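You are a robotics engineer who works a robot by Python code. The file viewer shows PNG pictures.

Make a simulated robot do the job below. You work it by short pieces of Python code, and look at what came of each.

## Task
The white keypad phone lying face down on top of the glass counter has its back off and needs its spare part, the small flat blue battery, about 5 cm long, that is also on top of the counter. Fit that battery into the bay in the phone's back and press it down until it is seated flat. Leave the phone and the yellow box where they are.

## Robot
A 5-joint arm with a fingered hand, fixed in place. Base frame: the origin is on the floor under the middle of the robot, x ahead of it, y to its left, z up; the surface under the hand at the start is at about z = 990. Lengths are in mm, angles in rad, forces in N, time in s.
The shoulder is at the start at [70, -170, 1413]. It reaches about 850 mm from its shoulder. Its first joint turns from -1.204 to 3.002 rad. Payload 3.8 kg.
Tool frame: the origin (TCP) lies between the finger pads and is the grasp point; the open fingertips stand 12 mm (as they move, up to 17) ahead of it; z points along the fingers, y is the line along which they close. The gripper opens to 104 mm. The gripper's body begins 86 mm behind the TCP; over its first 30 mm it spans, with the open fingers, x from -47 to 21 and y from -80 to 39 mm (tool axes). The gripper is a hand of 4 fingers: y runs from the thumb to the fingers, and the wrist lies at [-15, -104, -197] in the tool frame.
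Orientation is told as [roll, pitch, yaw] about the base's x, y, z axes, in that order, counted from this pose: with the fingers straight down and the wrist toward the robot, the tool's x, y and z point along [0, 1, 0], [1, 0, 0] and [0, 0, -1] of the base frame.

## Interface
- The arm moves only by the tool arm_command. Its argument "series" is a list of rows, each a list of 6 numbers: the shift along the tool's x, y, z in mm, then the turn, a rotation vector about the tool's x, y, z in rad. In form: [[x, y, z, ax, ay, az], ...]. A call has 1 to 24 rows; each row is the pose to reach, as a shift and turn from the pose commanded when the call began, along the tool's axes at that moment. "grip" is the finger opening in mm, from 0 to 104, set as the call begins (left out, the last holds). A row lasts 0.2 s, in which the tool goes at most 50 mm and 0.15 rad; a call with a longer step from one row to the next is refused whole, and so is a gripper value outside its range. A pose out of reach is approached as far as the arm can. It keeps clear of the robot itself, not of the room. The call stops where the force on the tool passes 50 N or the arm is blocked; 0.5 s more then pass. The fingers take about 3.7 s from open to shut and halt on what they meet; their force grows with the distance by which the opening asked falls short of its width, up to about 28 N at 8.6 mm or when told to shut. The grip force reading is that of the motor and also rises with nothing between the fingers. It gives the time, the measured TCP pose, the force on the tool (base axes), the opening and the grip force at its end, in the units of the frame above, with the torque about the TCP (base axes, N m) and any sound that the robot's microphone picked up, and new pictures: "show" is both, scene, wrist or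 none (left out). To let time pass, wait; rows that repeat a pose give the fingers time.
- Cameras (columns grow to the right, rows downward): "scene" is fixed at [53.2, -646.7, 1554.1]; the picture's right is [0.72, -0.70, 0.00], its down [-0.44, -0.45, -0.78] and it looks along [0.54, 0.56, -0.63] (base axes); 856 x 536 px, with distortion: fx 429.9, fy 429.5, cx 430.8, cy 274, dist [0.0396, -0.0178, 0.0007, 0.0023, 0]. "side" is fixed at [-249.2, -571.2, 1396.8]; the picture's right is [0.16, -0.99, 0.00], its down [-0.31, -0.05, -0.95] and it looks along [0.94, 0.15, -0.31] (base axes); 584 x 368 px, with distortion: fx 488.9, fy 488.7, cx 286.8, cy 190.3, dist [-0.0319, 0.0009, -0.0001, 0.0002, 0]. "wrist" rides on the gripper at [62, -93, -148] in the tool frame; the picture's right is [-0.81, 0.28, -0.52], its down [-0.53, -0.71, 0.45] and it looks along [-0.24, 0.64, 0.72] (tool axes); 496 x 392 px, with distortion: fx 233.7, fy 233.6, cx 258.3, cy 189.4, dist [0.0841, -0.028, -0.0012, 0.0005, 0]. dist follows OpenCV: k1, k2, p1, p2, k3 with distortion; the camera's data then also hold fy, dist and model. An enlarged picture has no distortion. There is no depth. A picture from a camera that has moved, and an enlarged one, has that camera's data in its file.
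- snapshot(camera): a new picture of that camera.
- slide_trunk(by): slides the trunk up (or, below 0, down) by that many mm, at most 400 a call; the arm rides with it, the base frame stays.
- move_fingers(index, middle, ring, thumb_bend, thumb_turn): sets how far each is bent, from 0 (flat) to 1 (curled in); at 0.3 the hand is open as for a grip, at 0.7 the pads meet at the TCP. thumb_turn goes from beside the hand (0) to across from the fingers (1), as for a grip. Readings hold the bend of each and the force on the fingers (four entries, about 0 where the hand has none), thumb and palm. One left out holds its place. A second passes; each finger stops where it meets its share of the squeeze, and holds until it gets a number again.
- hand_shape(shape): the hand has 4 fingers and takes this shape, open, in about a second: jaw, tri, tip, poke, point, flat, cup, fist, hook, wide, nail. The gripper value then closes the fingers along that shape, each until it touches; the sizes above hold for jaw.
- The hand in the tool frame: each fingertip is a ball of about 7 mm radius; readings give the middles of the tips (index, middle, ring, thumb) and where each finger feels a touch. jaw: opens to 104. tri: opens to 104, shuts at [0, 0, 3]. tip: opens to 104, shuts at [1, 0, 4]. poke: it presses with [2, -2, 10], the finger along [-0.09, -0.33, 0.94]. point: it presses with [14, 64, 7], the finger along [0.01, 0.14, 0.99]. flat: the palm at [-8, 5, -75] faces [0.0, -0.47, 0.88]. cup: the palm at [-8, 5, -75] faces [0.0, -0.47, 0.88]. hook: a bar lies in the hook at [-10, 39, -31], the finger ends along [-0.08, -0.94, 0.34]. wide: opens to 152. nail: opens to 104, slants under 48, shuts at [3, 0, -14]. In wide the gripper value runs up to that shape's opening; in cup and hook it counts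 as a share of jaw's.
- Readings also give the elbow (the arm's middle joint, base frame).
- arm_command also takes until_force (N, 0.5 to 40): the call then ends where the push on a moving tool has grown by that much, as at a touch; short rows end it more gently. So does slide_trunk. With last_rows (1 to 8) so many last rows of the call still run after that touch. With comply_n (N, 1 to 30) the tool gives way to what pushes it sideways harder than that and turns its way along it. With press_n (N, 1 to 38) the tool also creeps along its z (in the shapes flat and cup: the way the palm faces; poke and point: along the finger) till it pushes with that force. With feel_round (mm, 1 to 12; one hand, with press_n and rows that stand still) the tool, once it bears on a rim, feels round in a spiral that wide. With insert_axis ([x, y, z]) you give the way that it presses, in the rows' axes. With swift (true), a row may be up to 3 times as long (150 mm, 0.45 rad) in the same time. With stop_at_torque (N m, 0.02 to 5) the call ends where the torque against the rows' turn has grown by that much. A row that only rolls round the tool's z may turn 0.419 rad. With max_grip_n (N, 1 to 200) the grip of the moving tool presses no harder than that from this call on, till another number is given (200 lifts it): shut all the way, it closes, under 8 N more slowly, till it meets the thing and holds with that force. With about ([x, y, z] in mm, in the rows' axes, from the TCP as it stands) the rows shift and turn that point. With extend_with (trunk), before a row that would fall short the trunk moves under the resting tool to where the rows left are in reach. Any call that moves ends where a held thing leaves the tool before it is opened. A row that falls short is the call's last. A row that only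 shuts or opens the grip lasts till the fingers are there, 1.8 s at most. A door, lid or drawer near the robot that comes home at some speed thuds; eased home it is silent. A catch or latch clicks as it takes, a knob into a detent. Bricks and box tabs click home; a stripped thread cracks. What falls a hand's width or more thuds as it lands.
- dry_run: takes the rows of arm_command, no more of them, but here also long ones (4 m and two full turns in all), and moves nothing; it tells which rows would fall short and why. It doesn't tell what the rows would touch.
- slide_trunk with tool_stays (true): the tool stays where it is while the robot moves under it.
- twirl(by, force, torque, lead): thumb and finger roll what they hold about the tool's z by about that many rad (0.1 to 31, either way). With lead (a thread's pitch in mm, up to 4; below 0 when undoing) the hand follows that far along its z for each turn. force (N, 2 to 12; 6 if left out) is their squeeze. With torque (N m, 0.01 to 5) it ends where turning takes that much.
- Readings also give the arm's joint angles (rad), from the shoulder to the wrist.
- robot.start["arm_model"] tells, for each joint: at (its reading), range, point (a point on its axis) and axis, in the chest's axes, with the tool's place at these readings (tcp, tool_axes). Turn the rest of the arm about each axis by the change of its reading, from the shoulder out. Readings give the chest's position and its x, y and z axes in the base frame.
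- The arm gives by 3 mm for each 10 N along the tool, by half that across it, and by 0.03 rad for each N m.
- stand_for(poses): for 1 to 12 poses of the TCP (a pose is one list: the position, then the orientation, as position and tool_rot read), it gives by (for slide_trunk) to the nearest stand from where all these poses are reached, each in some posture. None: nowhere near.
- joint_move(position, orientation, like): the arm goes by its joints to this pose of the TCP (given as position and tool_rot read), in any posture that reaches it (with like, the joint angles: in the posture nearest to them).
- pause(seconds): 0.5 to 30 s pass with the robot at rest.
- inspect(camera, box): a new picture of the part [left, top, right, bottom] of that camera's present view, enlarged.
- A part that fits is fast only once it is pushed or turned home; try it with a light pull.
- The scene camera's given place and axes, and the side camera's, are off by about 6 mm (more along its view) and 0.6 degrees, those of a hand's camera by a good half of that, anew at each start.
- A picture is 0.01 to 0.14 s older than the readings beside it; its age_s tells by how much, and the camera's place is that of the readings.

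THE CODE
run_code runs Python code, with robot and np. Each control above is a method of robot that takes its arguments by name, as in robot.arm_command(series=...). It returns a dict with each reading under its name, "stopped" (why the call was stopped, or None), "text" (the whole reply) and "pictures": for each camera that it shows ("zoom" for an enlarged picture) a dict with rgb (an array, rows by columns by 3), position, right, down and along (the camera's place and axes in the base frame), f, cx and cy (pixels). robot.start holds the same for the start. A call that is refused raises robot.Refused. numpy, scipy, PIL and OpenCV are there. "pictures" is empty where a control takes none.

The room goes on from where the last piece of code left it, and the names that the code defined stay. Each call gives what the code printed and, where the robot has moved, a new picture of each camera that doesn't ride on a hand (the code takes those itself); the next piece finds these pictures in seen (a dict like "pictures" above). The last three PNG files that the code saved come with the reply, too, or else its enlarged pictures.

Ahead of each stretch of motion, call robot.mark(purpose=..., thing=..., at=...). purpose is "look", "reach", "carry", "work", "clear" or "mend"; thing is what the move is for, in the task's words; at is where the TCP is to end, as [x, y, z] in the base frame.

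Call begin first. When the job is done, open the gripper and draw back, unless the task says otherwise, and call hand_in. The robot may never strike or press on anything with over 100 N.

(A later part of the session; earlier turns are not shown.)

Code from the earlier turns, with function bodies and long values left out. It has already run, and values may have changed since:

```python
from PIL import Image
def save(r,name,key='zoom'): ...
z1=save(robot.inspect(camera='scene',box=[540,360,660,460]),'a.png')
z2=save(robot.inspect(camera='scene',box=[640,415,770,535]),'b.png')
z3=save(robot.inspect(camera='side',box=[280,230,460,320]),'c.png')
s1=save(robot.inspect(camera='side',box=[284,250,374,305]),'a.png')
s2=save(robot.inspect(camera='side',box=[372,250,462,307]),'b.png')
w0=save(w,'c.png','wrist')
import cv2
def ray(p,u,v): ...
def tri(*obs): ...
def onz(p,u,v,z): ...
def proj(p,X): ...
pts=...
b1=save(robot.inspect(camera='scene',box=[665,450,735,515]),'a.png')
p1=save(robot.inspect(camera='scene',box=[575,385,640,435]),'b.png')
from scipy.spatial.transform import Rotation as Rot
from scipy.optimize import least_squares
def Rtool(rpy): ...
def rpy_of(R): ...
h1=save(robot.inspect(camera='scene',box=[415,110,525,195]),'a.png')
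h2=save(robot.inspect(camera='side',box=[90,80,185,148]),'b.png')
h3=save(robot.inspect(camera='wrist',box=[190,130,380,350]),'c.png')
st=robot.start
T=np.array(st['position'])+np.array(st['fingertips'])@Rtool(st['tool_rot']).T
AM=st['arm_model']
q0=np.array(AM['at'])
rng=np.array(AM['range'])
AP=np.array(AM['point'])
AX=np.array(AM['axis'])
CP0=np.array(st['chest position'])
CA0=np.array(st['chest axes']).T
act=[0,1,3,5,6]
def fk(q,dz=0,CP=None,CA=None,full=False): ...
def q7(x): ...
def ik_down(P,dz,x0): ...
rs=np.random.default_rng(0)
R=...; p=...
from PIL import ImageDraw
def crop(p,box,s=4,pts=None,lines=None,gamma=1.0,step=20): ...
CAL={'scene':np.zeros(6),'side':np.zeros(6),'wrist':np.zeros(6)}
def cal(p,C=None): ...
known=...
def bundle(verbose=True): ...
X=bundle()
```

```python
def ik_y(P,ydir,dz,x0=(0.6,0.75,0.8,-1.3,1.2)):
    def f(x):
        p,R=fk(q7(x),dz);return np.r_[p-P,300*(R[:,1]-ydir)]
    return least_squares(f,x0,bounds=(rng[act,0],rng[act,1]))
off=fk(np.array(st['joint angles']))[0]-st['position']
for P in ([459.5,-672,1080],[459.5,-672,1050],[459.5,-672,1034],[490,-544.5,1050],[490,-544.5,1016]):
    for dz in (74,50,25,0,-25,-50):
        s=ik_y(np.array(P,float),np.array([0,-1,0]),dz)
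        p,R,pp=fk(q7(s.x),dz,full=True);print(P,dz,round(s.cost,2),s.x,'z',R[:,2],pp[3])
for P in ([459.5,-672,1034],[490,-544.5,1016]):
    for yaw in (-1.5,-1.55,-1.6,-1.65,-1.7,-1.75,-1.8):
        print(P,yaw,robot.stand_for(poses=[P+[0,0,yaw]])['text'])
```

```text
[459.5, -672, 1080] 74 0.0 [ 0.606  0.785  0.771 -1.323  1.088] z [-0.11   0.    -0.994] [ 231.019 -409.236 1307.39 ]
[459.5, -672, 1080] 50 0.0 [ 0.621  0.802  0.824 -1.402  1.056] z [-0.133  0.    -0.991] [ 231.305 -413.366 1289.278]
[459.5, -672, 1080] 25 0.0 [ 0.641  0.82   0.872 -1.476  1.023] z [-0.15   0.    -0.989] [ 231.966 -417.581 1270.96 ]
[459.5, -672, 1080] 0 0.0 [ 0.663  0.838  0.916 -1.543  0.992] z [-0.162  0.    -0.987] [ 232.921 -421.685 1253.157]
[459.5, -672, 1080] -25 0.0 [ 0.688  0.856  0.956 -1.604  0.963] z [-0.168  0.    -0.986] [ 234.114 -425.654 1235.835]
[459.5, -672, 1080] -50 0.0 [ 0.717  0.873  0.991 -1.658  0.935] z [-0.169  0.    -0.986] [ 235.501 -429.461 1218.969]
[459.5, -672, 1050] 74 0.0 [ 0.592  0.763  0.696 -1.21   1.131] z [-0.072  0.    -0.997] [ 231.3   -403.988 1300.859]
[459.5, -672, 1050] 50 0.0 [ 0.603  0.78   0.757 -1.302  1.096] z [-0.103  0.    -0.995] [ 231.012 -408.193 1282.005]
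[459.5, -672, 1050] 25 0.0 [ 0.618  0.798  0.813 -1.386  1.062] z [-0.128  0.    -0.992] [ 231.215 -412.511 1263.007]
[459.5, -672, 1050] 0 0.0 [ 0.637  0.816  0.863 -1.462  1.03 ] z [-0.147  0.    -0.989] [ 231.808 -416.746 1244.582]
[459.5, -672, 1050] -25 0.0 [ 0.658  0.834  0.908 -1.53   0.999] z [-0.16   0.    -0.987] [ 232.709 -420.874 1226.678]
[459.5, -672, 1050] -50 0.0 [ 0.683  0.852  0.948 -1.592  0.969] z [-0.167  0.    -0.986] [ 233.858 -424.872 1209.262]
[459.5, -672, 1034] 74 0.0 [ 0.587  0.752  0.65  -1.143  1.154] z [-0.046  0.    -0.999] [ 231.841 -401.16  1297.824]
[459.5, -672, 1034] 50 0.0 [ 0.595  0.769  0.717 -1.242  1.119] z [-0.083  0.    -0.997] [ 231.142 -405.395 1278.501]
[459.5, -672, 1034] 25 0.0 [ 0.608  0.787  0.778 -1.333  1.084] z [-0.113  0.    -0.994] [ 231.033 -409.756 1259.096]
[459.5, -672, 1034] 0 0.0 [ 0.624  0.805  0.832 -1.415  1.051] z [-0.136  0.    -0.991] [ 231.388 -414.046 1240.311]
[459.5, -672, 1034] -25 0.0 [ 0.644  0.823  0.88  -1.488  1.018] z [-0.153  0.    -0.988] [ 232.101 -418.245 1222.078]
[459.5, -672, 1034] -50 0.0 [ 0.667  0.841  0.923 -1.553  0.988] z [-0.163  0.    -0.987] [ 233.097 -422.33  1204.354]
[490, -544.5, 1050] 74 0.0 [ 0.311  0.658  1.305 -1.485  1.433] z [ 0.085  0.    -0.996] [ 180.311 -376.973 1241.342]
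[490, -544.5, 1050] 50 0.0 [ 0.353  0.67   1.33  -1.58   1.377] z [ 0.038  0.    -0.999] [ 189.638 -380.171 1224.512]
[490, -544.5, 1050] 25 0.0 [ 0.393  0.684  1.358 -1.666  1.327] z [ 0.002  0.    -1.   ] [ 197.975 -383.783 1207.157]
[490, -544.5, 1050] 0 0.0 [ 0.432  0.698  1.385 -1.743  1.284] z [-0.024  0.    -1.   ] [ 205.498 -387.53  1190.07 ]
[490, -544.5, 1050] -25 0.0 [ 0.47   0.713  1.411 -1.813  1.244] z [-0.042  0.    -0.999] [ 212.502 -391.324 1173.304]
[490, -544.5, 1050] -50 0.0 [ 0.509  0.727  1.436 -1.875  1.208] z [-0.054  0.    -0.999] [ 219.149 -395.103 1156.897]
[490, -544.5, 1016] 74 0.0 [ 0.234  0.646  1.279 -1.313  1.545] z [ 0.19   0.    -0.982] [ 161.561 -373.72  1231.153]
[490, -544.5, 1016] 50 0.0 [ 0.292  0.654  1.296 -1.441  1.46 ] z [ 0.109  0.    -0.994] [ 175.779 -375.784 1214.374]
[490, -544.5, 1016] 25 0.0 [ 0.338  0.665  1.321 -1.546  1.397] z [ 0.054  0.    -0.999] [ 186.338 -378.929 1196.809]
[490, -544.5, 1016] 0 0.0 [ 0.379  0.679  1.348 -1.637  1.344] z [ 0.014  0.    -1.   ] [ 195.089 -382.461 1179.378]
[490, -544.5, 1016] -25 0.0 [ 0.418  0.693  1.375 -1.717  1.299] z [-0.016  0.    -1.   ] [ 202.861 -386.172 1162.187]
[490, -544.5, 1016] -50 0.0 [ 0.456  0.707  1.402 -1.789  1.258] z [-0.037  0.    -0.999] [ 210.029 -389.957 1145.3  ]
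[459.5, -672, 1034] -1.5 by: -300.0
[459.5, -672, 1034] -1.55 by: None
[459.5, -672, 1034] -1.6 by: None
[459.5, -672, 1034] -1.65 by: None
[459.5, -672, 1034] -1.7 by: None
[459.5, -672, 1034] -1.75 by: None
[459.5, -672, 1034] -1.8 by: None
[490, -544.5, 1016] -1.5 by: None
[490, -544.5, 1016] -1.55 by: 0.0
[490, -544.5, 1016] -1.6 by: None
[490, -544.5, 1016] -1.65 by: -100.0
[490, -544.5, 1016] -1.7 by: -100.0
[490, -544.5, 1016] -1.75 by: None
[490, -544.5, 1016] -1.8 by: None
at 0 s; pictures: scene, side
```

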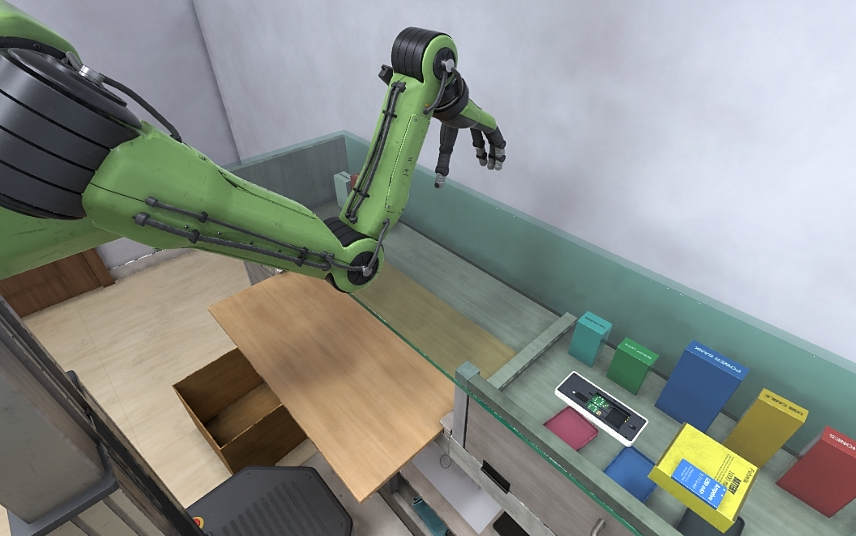

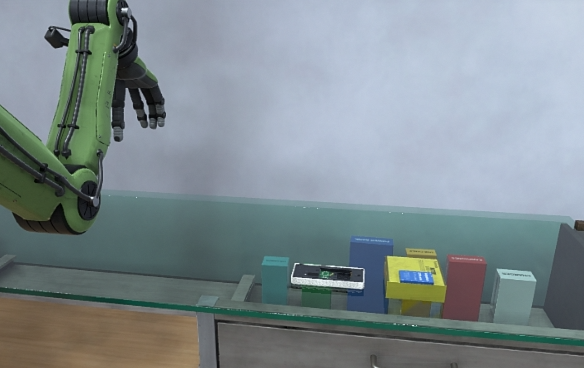

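```python
for a,b in (((650.5,343),(434.5,151.5)),((635,363),(434,159.5)),((619,383),(433.5,167.5))):
    print('pin',*tri((cal(p1),*a),(cal(s1),*b)))
def rows_from(p0,Ra,poses):
    return [list(map(float,np.r_[Ra.T@(p-p0),Rot.from_matrix(Ra.T@R).as_rotvec()])) for p,R in poses]
qs=np.array(st['joint angles'])[act]
ydir=np.array([0.008,-1,0]);ydir/=np.linalg.norm(ydir)
qh=ik_y(np.array([460,-672,1068.]),ydir,0).x
qv=ik_y(np.array([460,-672,1170.]),ydir,0).x
P0=np.array(st['position']);Rs=Rtool(st['tool_rot'])
pm,Rm=fk(q7(qs));dR=Rot.from_matrix(Rs@Rm.T).as_rotvec()
N=24
uu=np.linspace(0,1,400);Q=np.array([(1-u)**2*qs+2*u*(1-u)*qv+u*u*qh for u in uu])
PP=np.array([fk(q7(q))[0] for q in Q]);S=np.r_[0,np.cumsum(np.linalg.norm(np.diff(PP,axis=0),axis=1))]
vel=np.minimum(1,np.minimum((np.arange(N)+.7)/4,(N-np.arange(N)-.5)/6));sv=np.cumsum(vel)/vel.sum()
poses=[]
for s in sv:
    u=np.interp(s*S[-1],S,uu);q=(1-u)**2*qs+2*u*(1-u)*qv+u*u*qh
    p,R=fk(q7(q));poses.append((p+(1-s)*(P0-pm),Rot.from_rotvec((1-s)*dR).as_matrix()@Rot.from_matrix(R).as_matrix()))
rows=rows_from(P0,Rs,poses)
pr,Rr=P0,Rs
for p,R in poses:
    print(p,rpy_of(R),round(np.linalg.norm(p-pr),1),round(Rot.from_matrix(Rr.T@R).magnitude(),3));pr,Rr=p,R
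print(robot.dry_run(series=rows)['text'])
```

```text
pin [ 501.822 -570.344 1000.015] [0.052509656893709324, 0.05250965689388748]
pin [ 497.521 -570.368  999.949] [0.06949858877000535, 0.06949858877026299]
pin [ 493.145 -570.374  999.95 ] [0.06704808602907211, 0.067048086028831]
[ 577.048 -170.417 1214.319] [-0.005  0.005 -0.019] 5.2 0.016
[ 580.111 -181.733 1209.379] [-0.009  0.02  -0.056] 12.7 0.04
[ 584.372 -199.988 1201.862] [-0.017  0.042 -0.114] 20.2 0.063
[ 589.008 -225.492 1192.213] [-0.029  0.068 -0.195] 27.7 0.085
[ 592.47  -253.577 1182.616] [-0.043  0.092 -0.283] 29.9 0.091
[ 594.34  -282.068 1173.863] [-0.059  0.11  -0.372] 29.9 0.09
[ 594.637 -310.837 1165.923] [-0.074  0.124 -0.46 ] 29.8 0.089
[ 593.388 -339.769 1158.759] [-0.09   0.134 -0.549] 29.8 0.088
[ 590.617 -368.753 1152.327] [-0.106  0.139 -0.637] 29.8 0.087
[ 586.354 -397.688 1146.575] [-0.121  0.141 -0.724] 29.8 0.087
[ 580.629 -426.474 1141.442] [-0.134  0.138 -0.811] 29.8 0.086
[ 573.474 -455.024 1136.854] [-0.146  0.133 -0.897] 29.8 0.085
[ 564.923 -483.25  1132.721] [-0.156  0.125 -0.981] 29.8 0.084
[ 555.011 -511.07  1128.929] [-0.164  0.113 -1.065] 29.8 0.084
[ 543.775 -538.403 1125.325] [-0.17   0.1   -1.147] 29.8 0.083
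[ 531.254 -565.167 1121.693] [-0.174  0.085 -1.228] 29.8 0.082
[ 517.496 -591.263 1117.697] [-0.175  0.067 -1.307] 29.8 0.081
[ 502.566 -616.542 1112.751] [-0.174  0.049 -1.385] 29.8 0.08
[ 487.982 -638.714 1106.368] [-0.17   0.031 -1.454] 27.3 0.071
[ 475.718 -655.534 1098.276] [-0.166  0.016 -1.507] 22.3 0.055
[ 466.751 -666.472 1088.211] [-0.163  0.006 -1.542] 17.4 0.037
[ 461.932 -671.238 1077.798] [-0.161  0.001 -1.559] 12.4 0.017
[ 460.307 -672.073 1070.5  ] [-0.16  -0.    -1.562] 7.5 0.004
[ 460. -672. 1068.] [-0.16   0.    -1.563] 2.5 0.0
every row is in reach
fingertips at the last pose, as now bent (base frame): [[467.0, -723.0, 1064.0], [450.0, -724.0, 1066.0], [434.0, -724.0, 1073.0], [460.0, -606.0, 1066.0]]
at 0 s; pictures: scene, side
```

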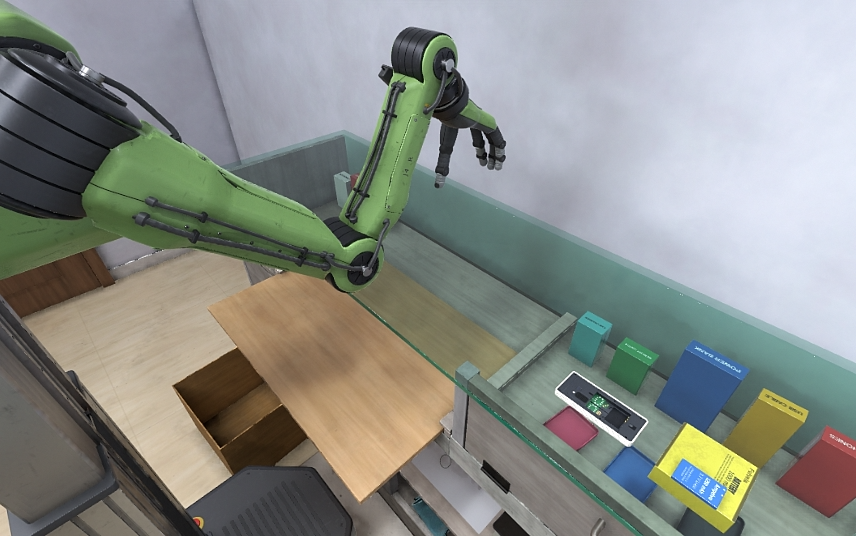

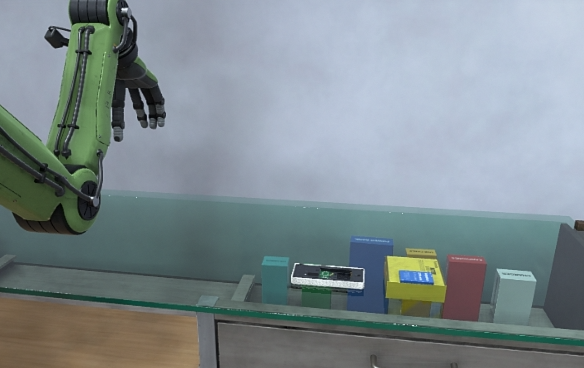

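```python
LOG=[st]
def show(r):
    LOG.append(r);print(r['text']);return r
def tips(r): return np.array(r['position'])+np.array(r['fingertips'])@Rtool(r['tool_rot']).T
def zoom(cam,box,name=None):
    p=robot.inspect(camera=cam,box=[int(round(b)) for b in box])['pictures']['zoom'];p['cam']=cam
    if name: Image.fromarray(p['rgb']).save(name)
    return p
FULL={k:dict(st['pictures'][k],cam=k) for k in ('scene','side')}
def zoom_at(cam,P,name=None,k=6):
    u,v=proj(cal(FULL[cam]),P)[0];H,W=FULL[cam]['rgb'].shape[:2];w,h=W/k/2,H/k/2
    u=np.clip(u,w,W-w);v=np.clip(v,h,H-h)
    return zoom(cam,[u-w,v-h,u+w,v+h],name)
robot.mark(purpose='reach',thing='blue battery',at=[460,-672,1036])
r=show(robot.hand_shape(shape='tip'))
poses2=[(p+s*np.array([0,-3,0]),R) for (p,R),s in zip(poses,sv)]
r=show(robot.arm_command(series=rows_from(P0,Rs,poses2),grip=64,show='wrist'))
w1=save(r,'c.png','wrist');w1['cam']='wrist'
T1=tips(r);print(T1)
g1=zoom_at('scene',[460,-672,1045],'a.png',5);g2=zoom_at('side',[460,-672,1045],'b.png',6)
print(proj(cal(g1),T1),proj(cal(g2),T1))
```

```text
clock: 0.9
position: [575.8, -165.3, 1216.9]
tool_rot: [-0.003, -0.002, -0.004]
wrist_force: [-0.6, 0.5, 0.0]
moment: [0.0, 0.01, -0.04]
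gripper_width: 103.1
grasp_force: 0.0
shape: tip
bend: [0.31, 0.9, 0.92, 0.3, 0.97]
finger forces: [0.0, 0.1, 0.1, 0.1, 0.0, 0.0]
fingertips: [[-0.6, 57.4, 2.8], [-9.2, -3.5, -41.3], [-25.3, -7.0, -50.8], [-0.4, -58.8, 2.5]]
joint angles: [0.714, 0.009, 0.0, 1.93, 0.0, -2.0, -0.002]
elbow: [313.8, -170.3, 1177.4]
trunk travel left (down, up): [-866.0, 74.0]
chest position: [-5.0, -7.7, 1415.2]
chest axes: [[1.0, 0.0, 0.0035], [-0.0001, 1.0, 0.0057], [-0.0035, -0.0057, 1.0]]
clock: 6.2
position: [457.7, -669.5, 1069.6]
tool_rot: [-0.163, 0.001, -1.559]
wrist_force: [0.3, -0.7, -0.3]
moment: [-0.01, 0.01, 0.01]
gripper_width: 66.2
grasp_force: 0.0
shape: tip
bend: [0.45, 0.93, 0.95, 0.44, 1.0]
finger forces: [0.0, 0.0, 0.0, 0.0, 0.1, 0.0]
fingertips: [[-0.6, 37.8, 4.1], [-9.7, -4.0, -46.7], [-24.8, -7.4, -54.6], [-0.2, -40.4, 2.7]]
joint angles: [0.628, 0.824, 0.0, 0.953, 0.0, -1.552, 1.011]
elbow: [232.4, -419.8, 1244.6]
joints allow a turn about the tool's z of: [0.0, 0.0]
trunk travel left (down, up): [-866.0, 74.0]
chest position: [-5.2, -8.2, 1415.2]
chest axes: [[1.0, -0.0001, 0.0037], [0.0, 1.0, 0.006], [-0.0037, -0.006, 1.0]]
[[ 456.889 -707.308 1065.614]
 [ 455.661 -665.571 1117.259]
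 [ 442.004 -662.343 1127.508]
 [ 456.588 -629.108 1067.009]]
[[629.876 346.305]
 [523.317  95.365]
 [503.089  99.485]
 [276.112 105.649]] [[440.721 128.479]
 [291.59  -67.778]
 [287.257 -86.548]
 [129.092 102.043]]
at 6 s; pictures: scene, side, c.png, a.png, b.png
```

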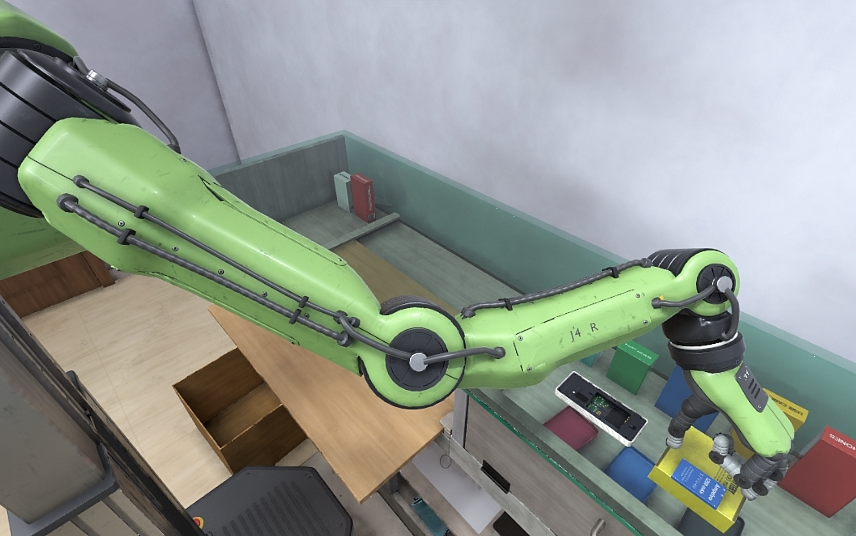

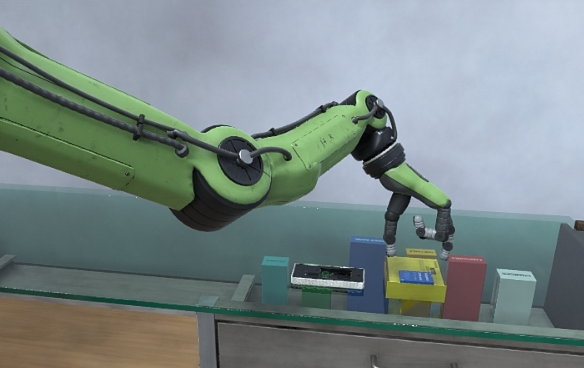

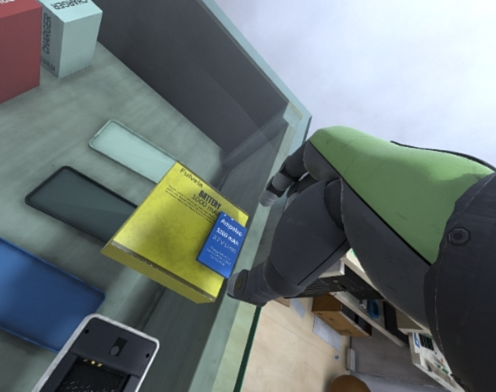

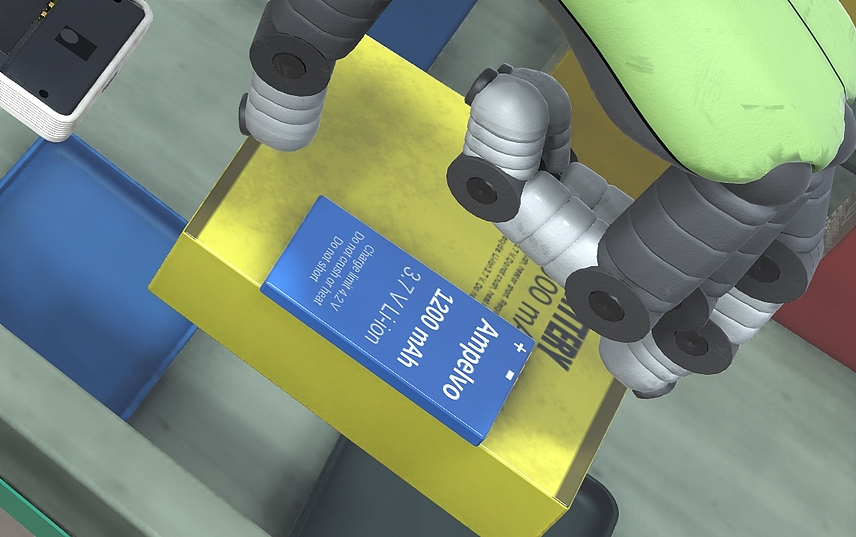

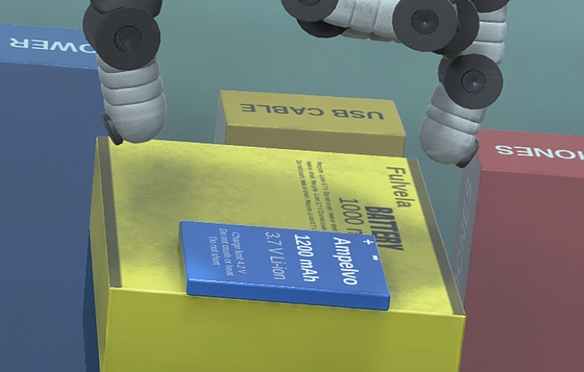

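```python
w2=zoom('wrist',[175,180,295,310],'c.png')
def montage(ims,name):
    W=sum(i.width for i in ims);H=max(i.height for i in ims);m=Image.new('RGB',(W,H));x=0
    for i in ims: m.paste(i,(x,0));x+=i.width
    m.save(name)
montage([crop(g1,(220,50,350,170),4),crop(g1,(580,300,710,420),4)],'a.png')
montage([crop(g2,(80,50,190,160),5),crop(g2,(400,75,510,185),5)],'b.png')
print(proj(cal(w2),[X[k] for k in ('batFL','batNL','batNR','batFR')]),proj(cal(w2),T1))
```

```text
[[136.645 228.639]
 [230.318 288.6  ]
 [284.185 143.471]
 [208.141  85.099]] [[346.011  54.986]
 [463.604 121.273]
 [543.517 157.759]
 [260.959 309.453]]
at 6 s; pictures: c.png, a.png, b.png
```

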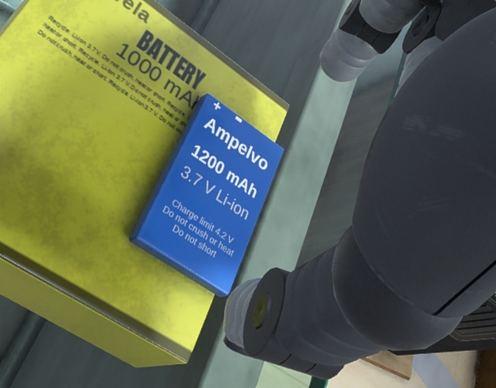

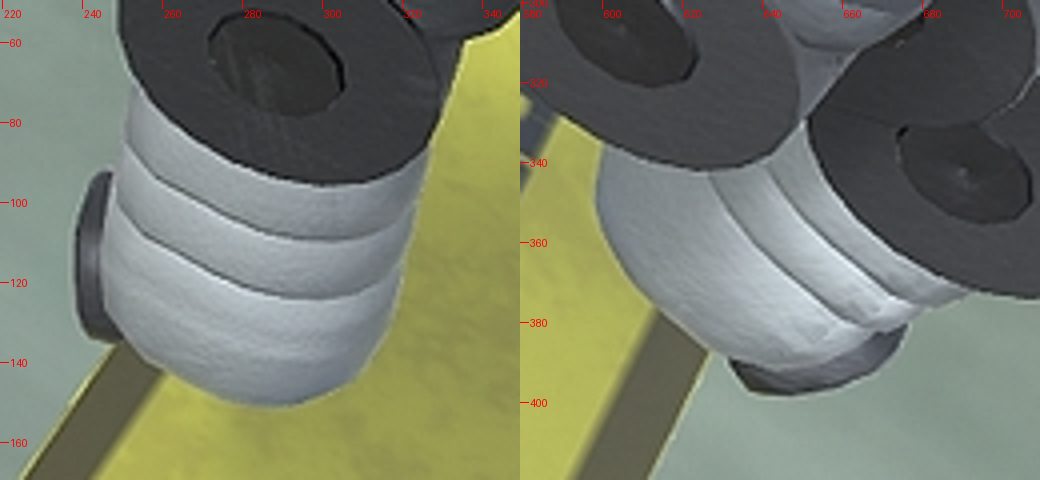

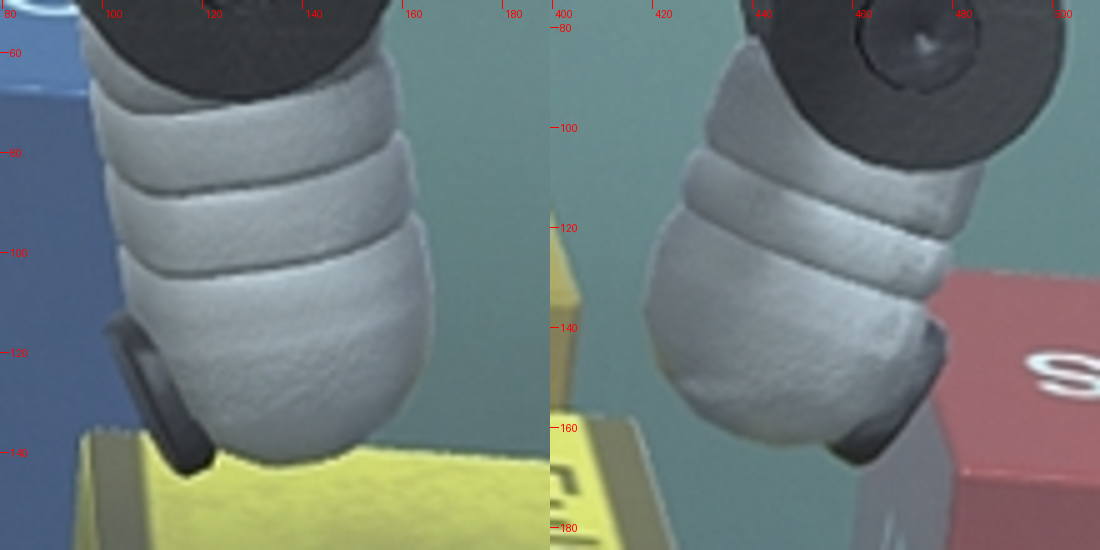

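```python
known=[(h1,T,np.array([(513,330),(559,352),(607,356),(236,462)]),2.5),(h2,T,np.array([(330,243),(378,248),(422,239),(188,312)]),2.5),
 (g1,T1[[0,3]],np.array([(635,354),(283,114)]),.5),(g2,T1[[0,3]],np.array([(446.5,136.5),(136,112.5)]),.5),(w2,T1[[0]],np.array([(343,59)]),.8)]
for k,uv in (('batFL',(131,238)),('batNL',(226,297)),('batNR',(284,149)),('batFR',(206,93))): pts[k]=pts[k][:2]+((w2,*uv),)
w3=zoom('wrist',[50,300,170,392],'c.png')
def bundle(verbose=True):
    names=list(pts)
    X0=np.array([tri(*[(cal(p),u,v) for p,u,v in pts[k]])[0] for k in names])
    def unpack(x): return {'scene':x[:6],'side':x[6:12],'wrist':x[12:18]},dict(zip(names,x[18:].reshape(-1,3)))
    def f(x):
        C,X=unpack(x);r=[]
        for k,s in (('scene',1),('side',1),('wrist',.6)): r+=list(C[k]/(s*np.array([5,5,8,.009,.009,.009])))
        cache={}
        def cc(p):
            if id(p) not in cache: cache[id(p)]=cal(p,C)
            return cache[id(p)]
        for p,P,uv,sg in known:
            d=np.linalg.norm(P-p['position'],axis=1)[:,None]
            r+=list(((proj(cc(p),P)-uv)*d/p['f']/sg).ravel())
        for k in names:
            for p,u,v in pts[k]:
                d=np.linalg.norm(X[k]-p['position'])
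                r+=list((proj(cc(p),X[k])[0]-[u,v])*d/p['f']/0.3)
        for grp in ('screw','bat'):
            zz=np.array([X[k][2] for k in names if k.startswith(grp)]);r+=list((zz-zz.mean())/0.1)
        r+=[(X['boxNLb'][2]-990)/5,(X['boxNRb'][2]-990)/5]
        return np.array(r)
    s=least_squares(f,np.r_[CAL['scene'],CAL['side'],CAL['wrist'],X0.ravel()],x_scale='jac')
    C,X=unpack(s.x);CAL.update(C)
    if verbose:
        print(s.cost,C);print(s.fun[18:18+sum(2*len(k[1]) for k in known)])
        for k in X: print(k,X[k])
    return X
X=bundle()
print(proj(cal(w3),[X[k] for k in ('screwFR','screwNR','bayFR','bayNR')]))
```

```text
22.155372272189055 {'scene': array([-7.714, -3.387,  9.445,  0.002, -0.011, -0.006]), 'side': array([ 1.86 , -0.886,  6.127, -0.008,  0.004, -0.005]), 'wrist': array([ 2.027, -0.956,  1.131, -0.001, -0.002, -0.001])}
[-0.132 -0.023 -0.094  0.179 -0.052  0.472  0.2    0.618  0.083  0.183
 -0.053  0.403  0.233  0.389  0.207  0.574  0.471  0.942 -1.208 -0.04
  0.33  -0.218 -0.566 -1.673 -0.822 -0.377]
screwFL [ 511.077 -477.286 1003.499]
screwNL [ 468.477 -477.053 1003.486]
screwFM [ 510.888 -542.721 1003.5  ]
screwNM [ 468.654 -542.925 1003.498]
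screwFR [ 510.86  -581.212 1003.506]
screwNR [ 468.323 -581.271 1003.5  ]
batFL [ 475.556 -644.833 1026.48 ]
batNL [ 442.223 -644.717 1026.509]
batNR [ 442.56  -695.461 1026.552]
batFR [ 475.475 -695.623 1026.519]
boxFL [ 533.846 -625.38  1021.189]
boxNR [ 445.249 -715.028 1021.01 ]
boxFR [ 535.55  -714.624 1020.787]
boxNLb [ 445.714 -625.481  991.692]
boxNRb [ 444.477 -714.913  992.769]
bayFL [ 506.834 -517.039 1003.552]
bayNL [ 472.421 -517.107 1003.136]
bayFR [ 507.    -569.476 1003.571]
bayNR [ 471.755 -569.501 1003.436]
bayFLb [ 507.336 -516.937  997.411]
[[136.668 133.646]
 [388.81  239.267]
 [101.031 234.368]
 [324.204 318.935]]
at 6 s; pictures: c.png
```

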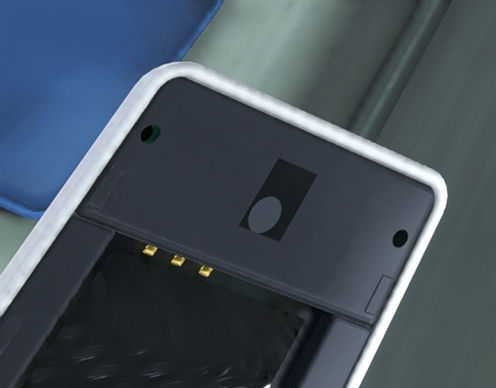

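```python
for k,uv in (('screwFR',(150,133.5)),('screwNR',(400,238)),('bayFR',(114,231)),('bayNR',(335,316))): pts[k]=pts[k][:2]+((w3,*uv),)
pts['boxFR']=pts['boxFR'][:2]
pts['boxNR']=pts['boxNR'][:2]+((w2,289,104),)
X=bundle()
from scipy.spatial import ConvexHull
def bluemask(p,seed):
    a=p['rgb'].astype(float)
    hsv=cv2.cvtColor(p['rgb'],cv2.COLOR_RGB2HSV)
    m=((hsv[...,0]>100)&(hsv[...,0]<118)&(hsv[...,1]>90)&(a[...,2]-a[...,0]>45)).astype(np.uint8)
    n,l=cv2.connectedComponents(m)
    u,v=np.round(seed).astype(int);w=l[v-12:v+12,u-12:u+12];k=np.bincount(w[w>0]).argmax()
    return (l==k).astype(np.uint8)
def boxpts(c,R,dim):
    return np.array([c+R@(np.array([i,j,k])*dim/2) for k in (1,-1) for i,j in ((1,1),(-1,1),(-1,-1),(1,-1))])
def boxlines(p,c,R,dim):
    q=proj(cal(p),boxpts(c,R,dim));return [q[[0,1,2,3,0]],q[[4,5,6,7,4]]]+[q[[i,i+4]] for i in range(4)]
sph=np.array([[np.cos(a)*np.cos(b),np.sin(a)*np.cos(b),np.sin(b)] for a in np.arange(0,6.28,np.pi/6) for b in np.arange(-1.57,1.58,np.pi/6)])
def sdist(p,c,R,dim,E,rr=0.8):
    V=(boxpts(c,R,dim-2*rr)[:,None]+rr*sph[None]).reshape(-1,3)
    h=ConvexHull(proj(cal(p),V));return (E@h.equations[:,:2].T+h.equations[:,2]).max(1)*np.linalg.norm(c-p['position'])/p['f']
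cb=np.mean([X[k] for k in X if k.startswith('bat')],0)-[0,0,2.75]
Es=[]
for p in (b1,s2):
    a=p['rgb'].astype(float);m=(a[...,2]-a[...,0]>5).astype(np.uint8)
    n,l=cv2.connectedComponents(m);u,v=proj(cal(p),cb)[0].astype(int);w=l[v-12:v+12,u-12:u+12];k=np.bincount(w[w>0]).argmax()
    Es.append(max(cv2.findContours((l==k).astype(np.uint8),cv2.RETR_EXTERNAL,cv2.CHAIN_APPROX_NONE)[0],key=len)[:,0].astype(float)[::3])
def f(x): return np.concatenate([sdist(p,x[:3],Rot.from_euler('z',x[3]).as_matrix(),x[4:7],E)+0.45*np.linalg.norm(cb-p['position'])/p['f'] for p,E in zip((b1,s2),Es)])
s=least_squares(f,np.r_[cb,0,34,51,5.5],loss='soft_l1',f_scale=.2);print(s.x,np.std(s.fun))
BAT=s.x.copy()
```

```text
25.431815946643102 {'scene': array([-7.597, -4.771,  9.401, -0.001, -0.012, -0.005]), 'side': array([ 1.575, -0.22 ,  6.072, -0.007,  0.005, -0.005]), 'wrist': array([ 2.555, -1.692,  0.158, -0.003, -0.005, -0.   ])}
[-0.024 -0.213  0.016 -0.004  0.06   0.298  0.282  0.528  0.02   0.306
 -0.115  0.524  0.173  0.507  0.163  0.653  0.459  0.995 -0.999 -0.007
  0.234 -0.268 -0.645 -1.657 -0.783 -0.158]
screwFL [ 510.144 -477.458 1004.134]
screwNL [ 467.627 -477.207 1004.119]
screwFM [ 509.994 -542.808 1004.133]
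screwNM [ 467.839 -542.999 1004.128]
screwFR [ 509.985 -581.234 1004.137]
screwNR [ 467.404 -581.309 1004.146]
batFL [ 475.722 -644.801 1026.279]
batNL [ 442.29  -644.661 1026.319]
batNR [ 442.665 -695.497 1026.362]
batFR [ 475.654 -695.68  1026.323]
boxFL [ 533.203 -625.373 1021.609]
boxNR [ 444.618 -715.001 1021.608]
boxFR [ 535.14  -714.601 1021.052]
boxNLb [ 445.3   -625.484  991.97 ]
boxNRb [ 444.254 -714.945  992.89 ]
bayFL [ 505.985 -517.147 1004.136]
bayNL [ 471.721 -517.188 1003.632]
bayFR [ 506.385 -569.584 1003.98 ]
bayNR [ 471.022 -569.554 1003.972]
bayFLb [ 506.462 -517.052  998.019]
[ 459.567 -670.266 1024.183    0.      33.125   50.994    4.91 ] 0.12113973399524643
at 6 s; pictures: none, as the robot has not moved
```

```python
def cur(r): return np.array(r['position']),Rtool(r['tool_rot'])
def manifold(r,P,ydir):
    """reachable pose at P with the closing line ydir, the model being anchored at reading r"""
    q=np.array(r['joint angles']);dz=74-r['trunk travel left (down, up)'][1]
    pm,Rm=fk(q,dz);Rm=Rot.from_matrix(Rm).as_matrix();p,R=cur(r);D=R@Rm.T
    ydir=np.array(ydir,float);ydir/=np.linalg.norm(ydir)
    s=ik_y(np.array(P,float)-p+pm,D.T@ydir,dz,q[act])
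    return np.array(P,float),D@Rot.from_matrix(fk(q7(s.x),dz)[1]).as_matrix()
r=LOG[-1];p,R=cur(r);print(fk(np.array(r['joint angles']))[0],R[:,1])
yd=np.array([0,-1,0.014])
zs=[1066,1060,1055,1050,1045,1041,1038,1036,1034.8,1033.8,1033,1032.3,1031.6,1031,1030.4]
poses=[]
for i,z in enumerate(zs):
    s=min(1,(i+1)/5);xy=p[:2]+s*(np.array([460.3,-671.2])-p[:2])
    poses.append(manifold(r,[*xy,z],R[:,1]*(1-s)+s*yd))
rows=rows_from(p,R,poses);print(robot.dry_run(series=rows)['text'])
r=show(robot.arm_command(series=rows,until_force=2.5))
T2=tips(r);print(T2)
g3=zoom_at('scene',[460,-670,1030],'a.png',6);g4=zoom_at('side',[460,-670,1032],'b.png',8);w4=zoom('wrist',[205,165,315,300],'c.png')
```

```text
[ 460.486 -662.189 1070.298] [ 0.012 -1.    -0.001]
every row is in reach
fingertips at the last pose, as now bent (base frame): [[463.0, -708.0, 1025.0], [460.0, -665.0, 1076.0], [445.0, -662.0, 1086.0], [463.0, -630.0, 1025.0]]
clock: 9.5
position: [459.0, -671.0, 1033.4]
tool_rot: [-0.112, -0.012, -1.576]
wrist_force: [0.5, 0.4, 0.2]
moment: [-0.03, 0.04, -0.03]
gripper_width: 63.0
grasp_force: 0.0
shape: tip
bend: [0.45, 0.93, 0.95, 0.47, 1.0]
finger forces: [0.0, 0.1, 0.0, 0.0, 0.1, 0.1]
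fingertips: [[-0.6, 37.8, 4.1], [-9.7, -4.0, -46.7], [-24.8, -7.4, -54.6], [-0.9, -39.6, 1.7]]
joint angles: [0.588, 0.799, 0.0, 0.899, 0.0, -1.438, 1.094]
elbow: [225.3, -415.7, 1231.4]
joints allow a turn about the tool's z of: [0.0, 0.0]
trunk travel left (down, up): [-866.0, 74.0]
chest position: [-5.1, -8.1, 1415.2]
chest axes: [[1.0, -0.0001, 0.0036], [0.0, 1.0, 0.0059], [-0.0036, -0.0059, 1.0]]
stopped in row 14: the force on the tool changed by as much as was asked; the commanded pose now lies on the row's line, as far along as the tool got
[[ 457.749 -708.839 1029.847]
 [ 454.604 -666.407 1080.84 ]
 [ 440.5   -662.82  1090.337]
 [ 458.122 -631.417 1031.336]]
at 9 s; pictures: scene, side, a.png, b.png, c.png
```

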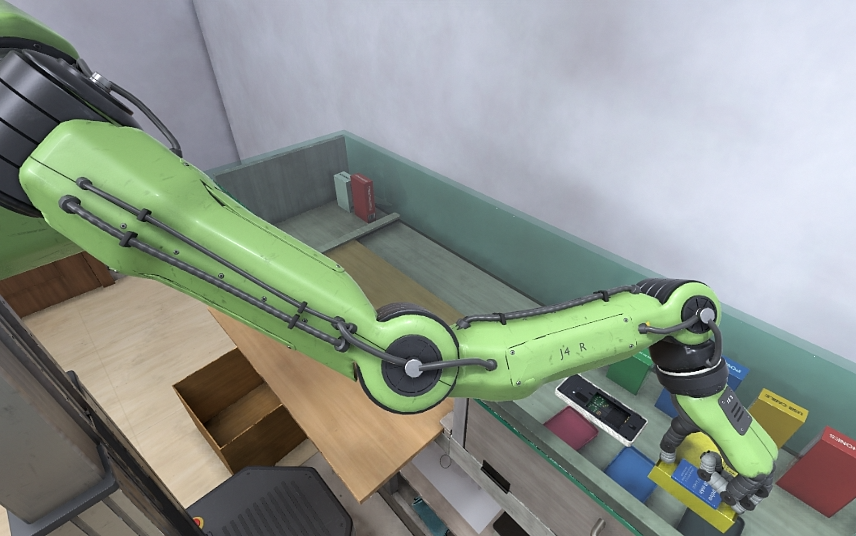

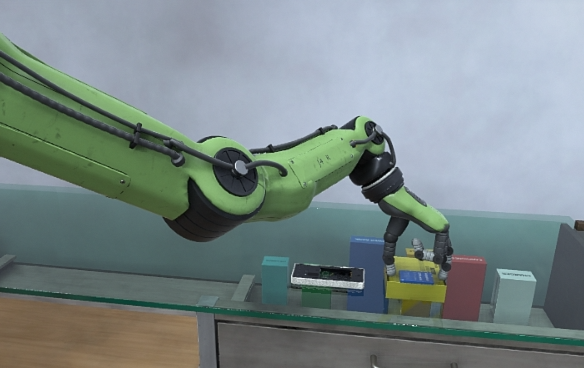

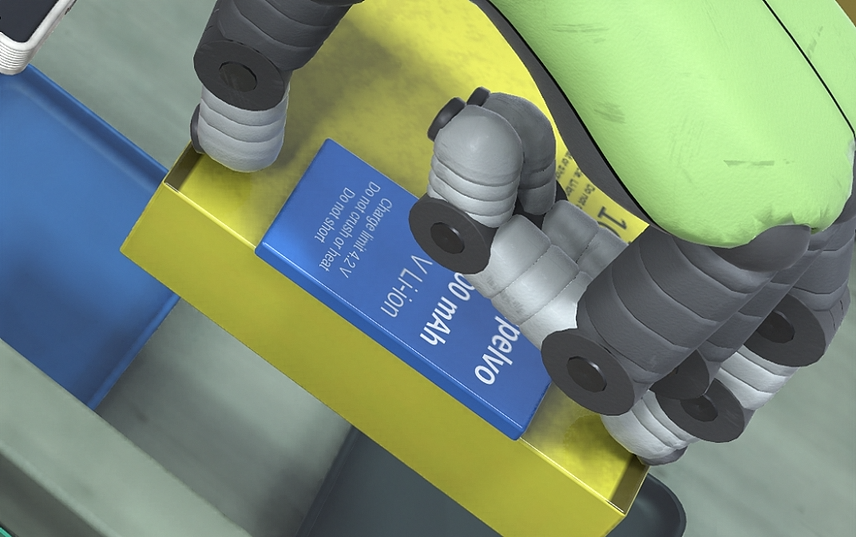

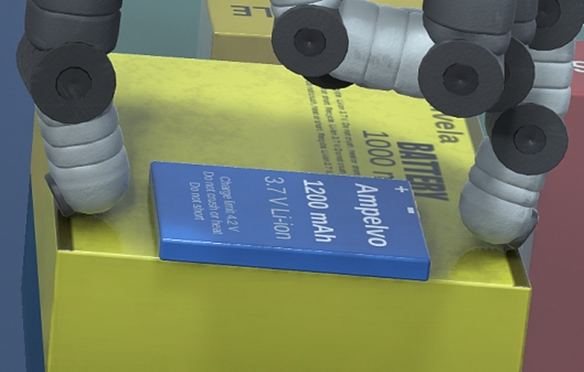

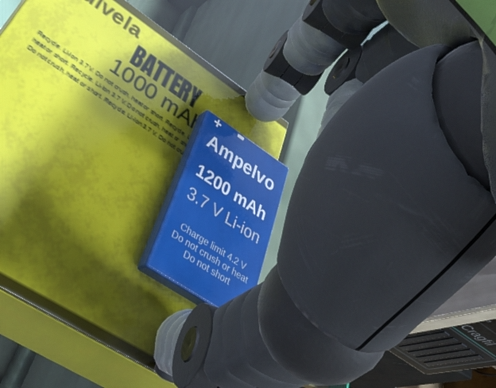

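```python
print(tri((cal(g3),238,130),(cal(g4),91,176)),tri((cal(g3),645,420),(cal(g4),498,208),(cal(w4),268,99)))
def circ(p,P,rad):
    V=P+rad*np.array([[np.cos(a)*np.cos(b),np.sin(a)*np.cos(b),np.sin(b)] for a in np.arange(0,6.28,.2) for b in np.arange(-1.57,1.58,.2)])
    q=proj(cal(p),V);h=ConvexHull(q);return q[np.r_[h.vertices,h.vertices[0]]]
crop(g3,(150,50,750,500),2,lines=[circ(g3,T2[0],7.2),circ(g3,T2[3],7.8)]+boxlines(g3,BAT[:3],np.eye(3),BAT[4:]),step=50).save('a.png')
crop(g4,(0,80,584,320),2,lines=[circ(g4,T2[0],7.2),circ(g4,T2[3],7.8)]+boxlines(g4,BAT[:3],np.eye(3),BAT[4:]),step=50).save('b.png')
crop(w4,(100,40,400,392),2,lines=[circ(w4,T2[0],7.2),circ(w4,T2[3],7.8)]+boxlines(w4,BAT[:3],np.eye(3),BAT[4:]),step=50).save('c.png')
print(robot.dry_run(series=[[0,0,0,0,0,0]])['text'])
```

```text
(array([ 461.061, -631.692, 1029.551]), [0.3808508790349046, 0.3808508790346658]) (array([ 459.066, -709.829, 1030.302]), [0.5061731379777044, 0.15041172891128235, 0.4067369807840257])
every row is in reach
fingertips at the last pose, as now bent (base frame): [[463.0, -708.0, 1028.0], [460.0, -665.0, 1079.0], [445.0, -662.0, 1089.0], [463.0, -630.0, 1029.0]]
at 9 s; pictures: scene, side, a.png, b.png, c.png
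```

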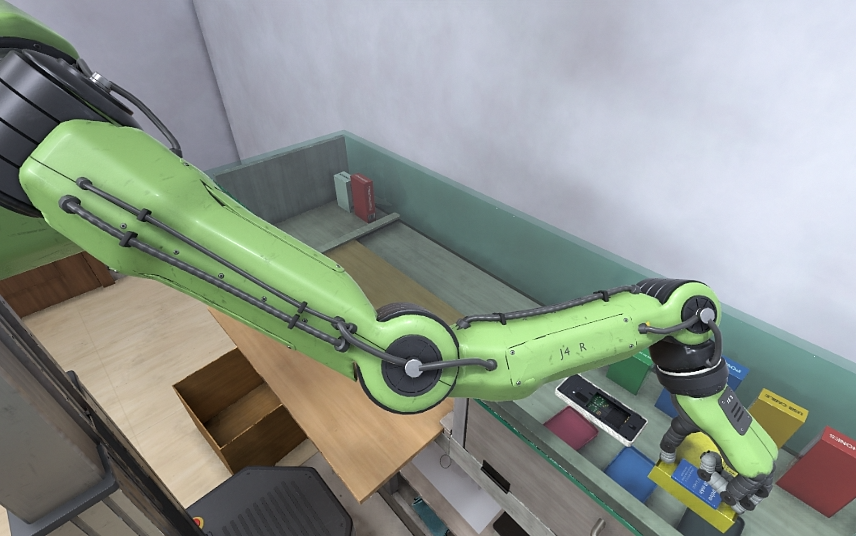

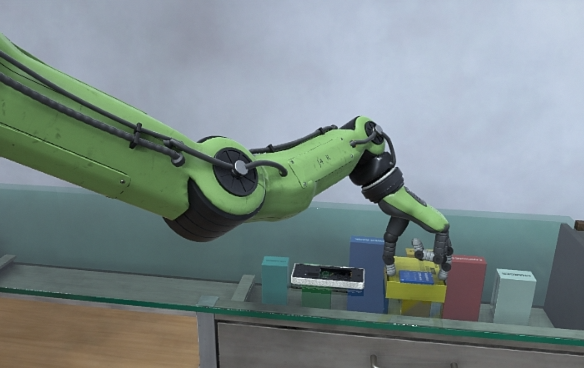

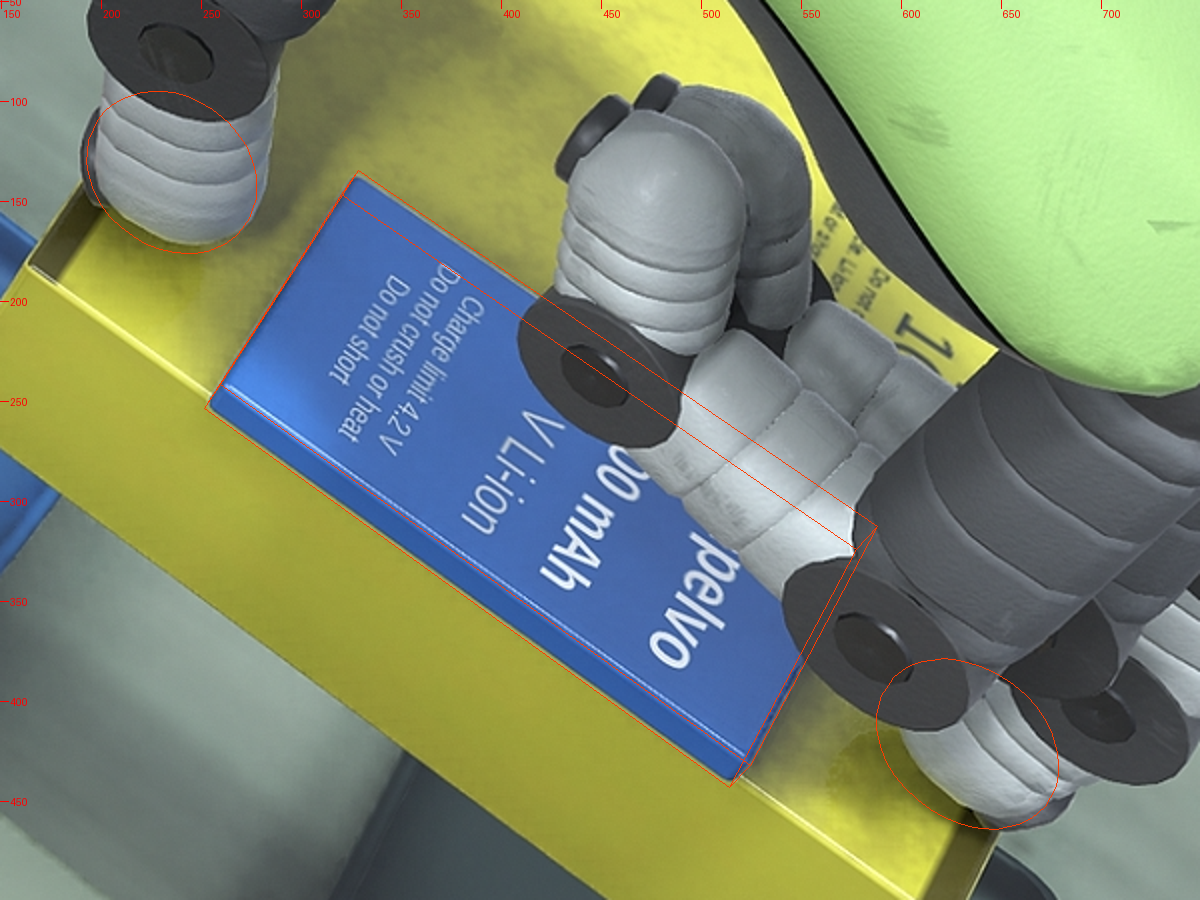

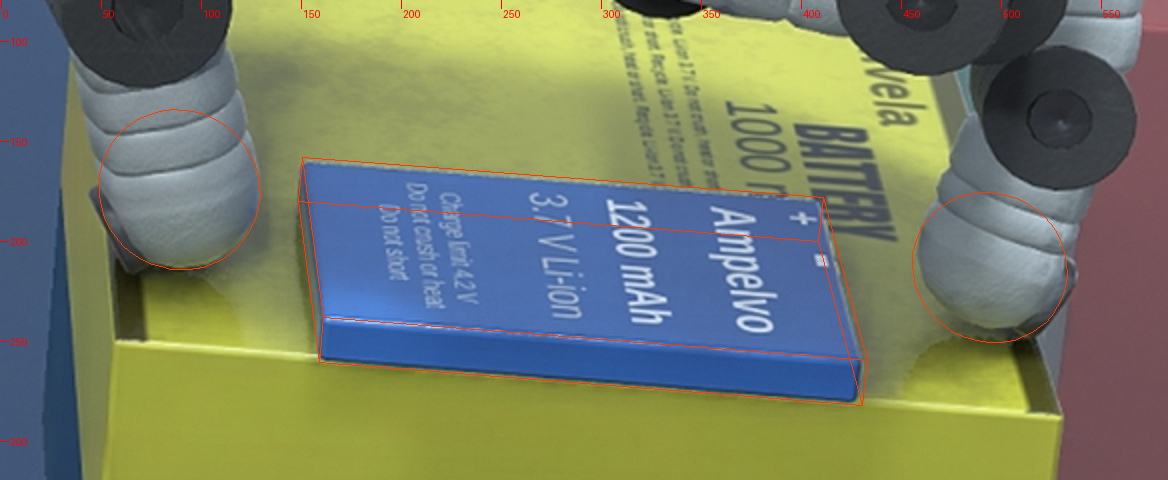

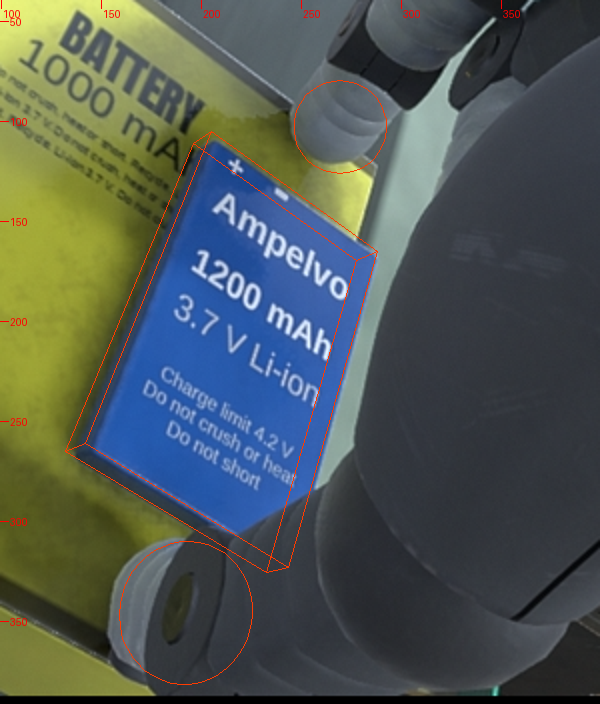

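```python
r=show(robot.arm_command(series=[[0,0,0,0,0,0]],grip=0,max_grip_n=5))
print(tips(r))
g3=zoom_at('scene',[460,-670,1030],'a.png',6);g4=zoom_at('side',[460,-670,1032],'b.png',8);w4=zoom('wrist',[205,165,315,300],'c.png')
```

```text
clock: 11.2
position: [460.3, -671.5, 1035.3]
tool_rot: [-0.109, -0.014, -1.575]
wrist_force: [-1.1, -0.7, 4.5]
mean force: [0.09, -0.03, 1.43]
moment: [0.03, 0.01, -0.02]
gripper_width: 38.0
grasp_force: 5.7
shape: tip
bend: [0.57, 0.96, 0.99, 0.54, 1.0]
finger forces: [3.4, 0.0, 0.0, 0.1, 4.0, 0.0]
fingertips: [[0.6, 22.8, 3.6], [-8.5, -3.7, -52.9], [-24.8, -6.8, -61.0], [0.3, -26.5, 1.6]]
touch: [[-1.7, 23.9, 10.6], -, -, [-0.9, -26.2, 9.6]]
joint angles: [0.59, 0.801, 0.0, 0.901, 0.0, -1.44, 1.093]
elbow: [226.0, -413.5, 1232.8]
joints allow a turn about the tool's z of: [0.0, 0.0]
trunk travel left (down, up): [-866.0, 74.0]
chest position: [-5.8, -8.7, 1413.0]
chest axes: [[1.0, -0.0001, 0.0041], [0.0001, 1.0, 0.0056], [-0.0041, -0.0056, 1.0]]
[[ 460.409 -694.349 1031.976]
 [ 457.624 -667.04  1088.754]
 [ 442.315 -663.738 1098.534]
 [ 460.535 -645.026 1033.306]]
at 11 s; pictures: scene, side, a.png, b.png, c.png
```

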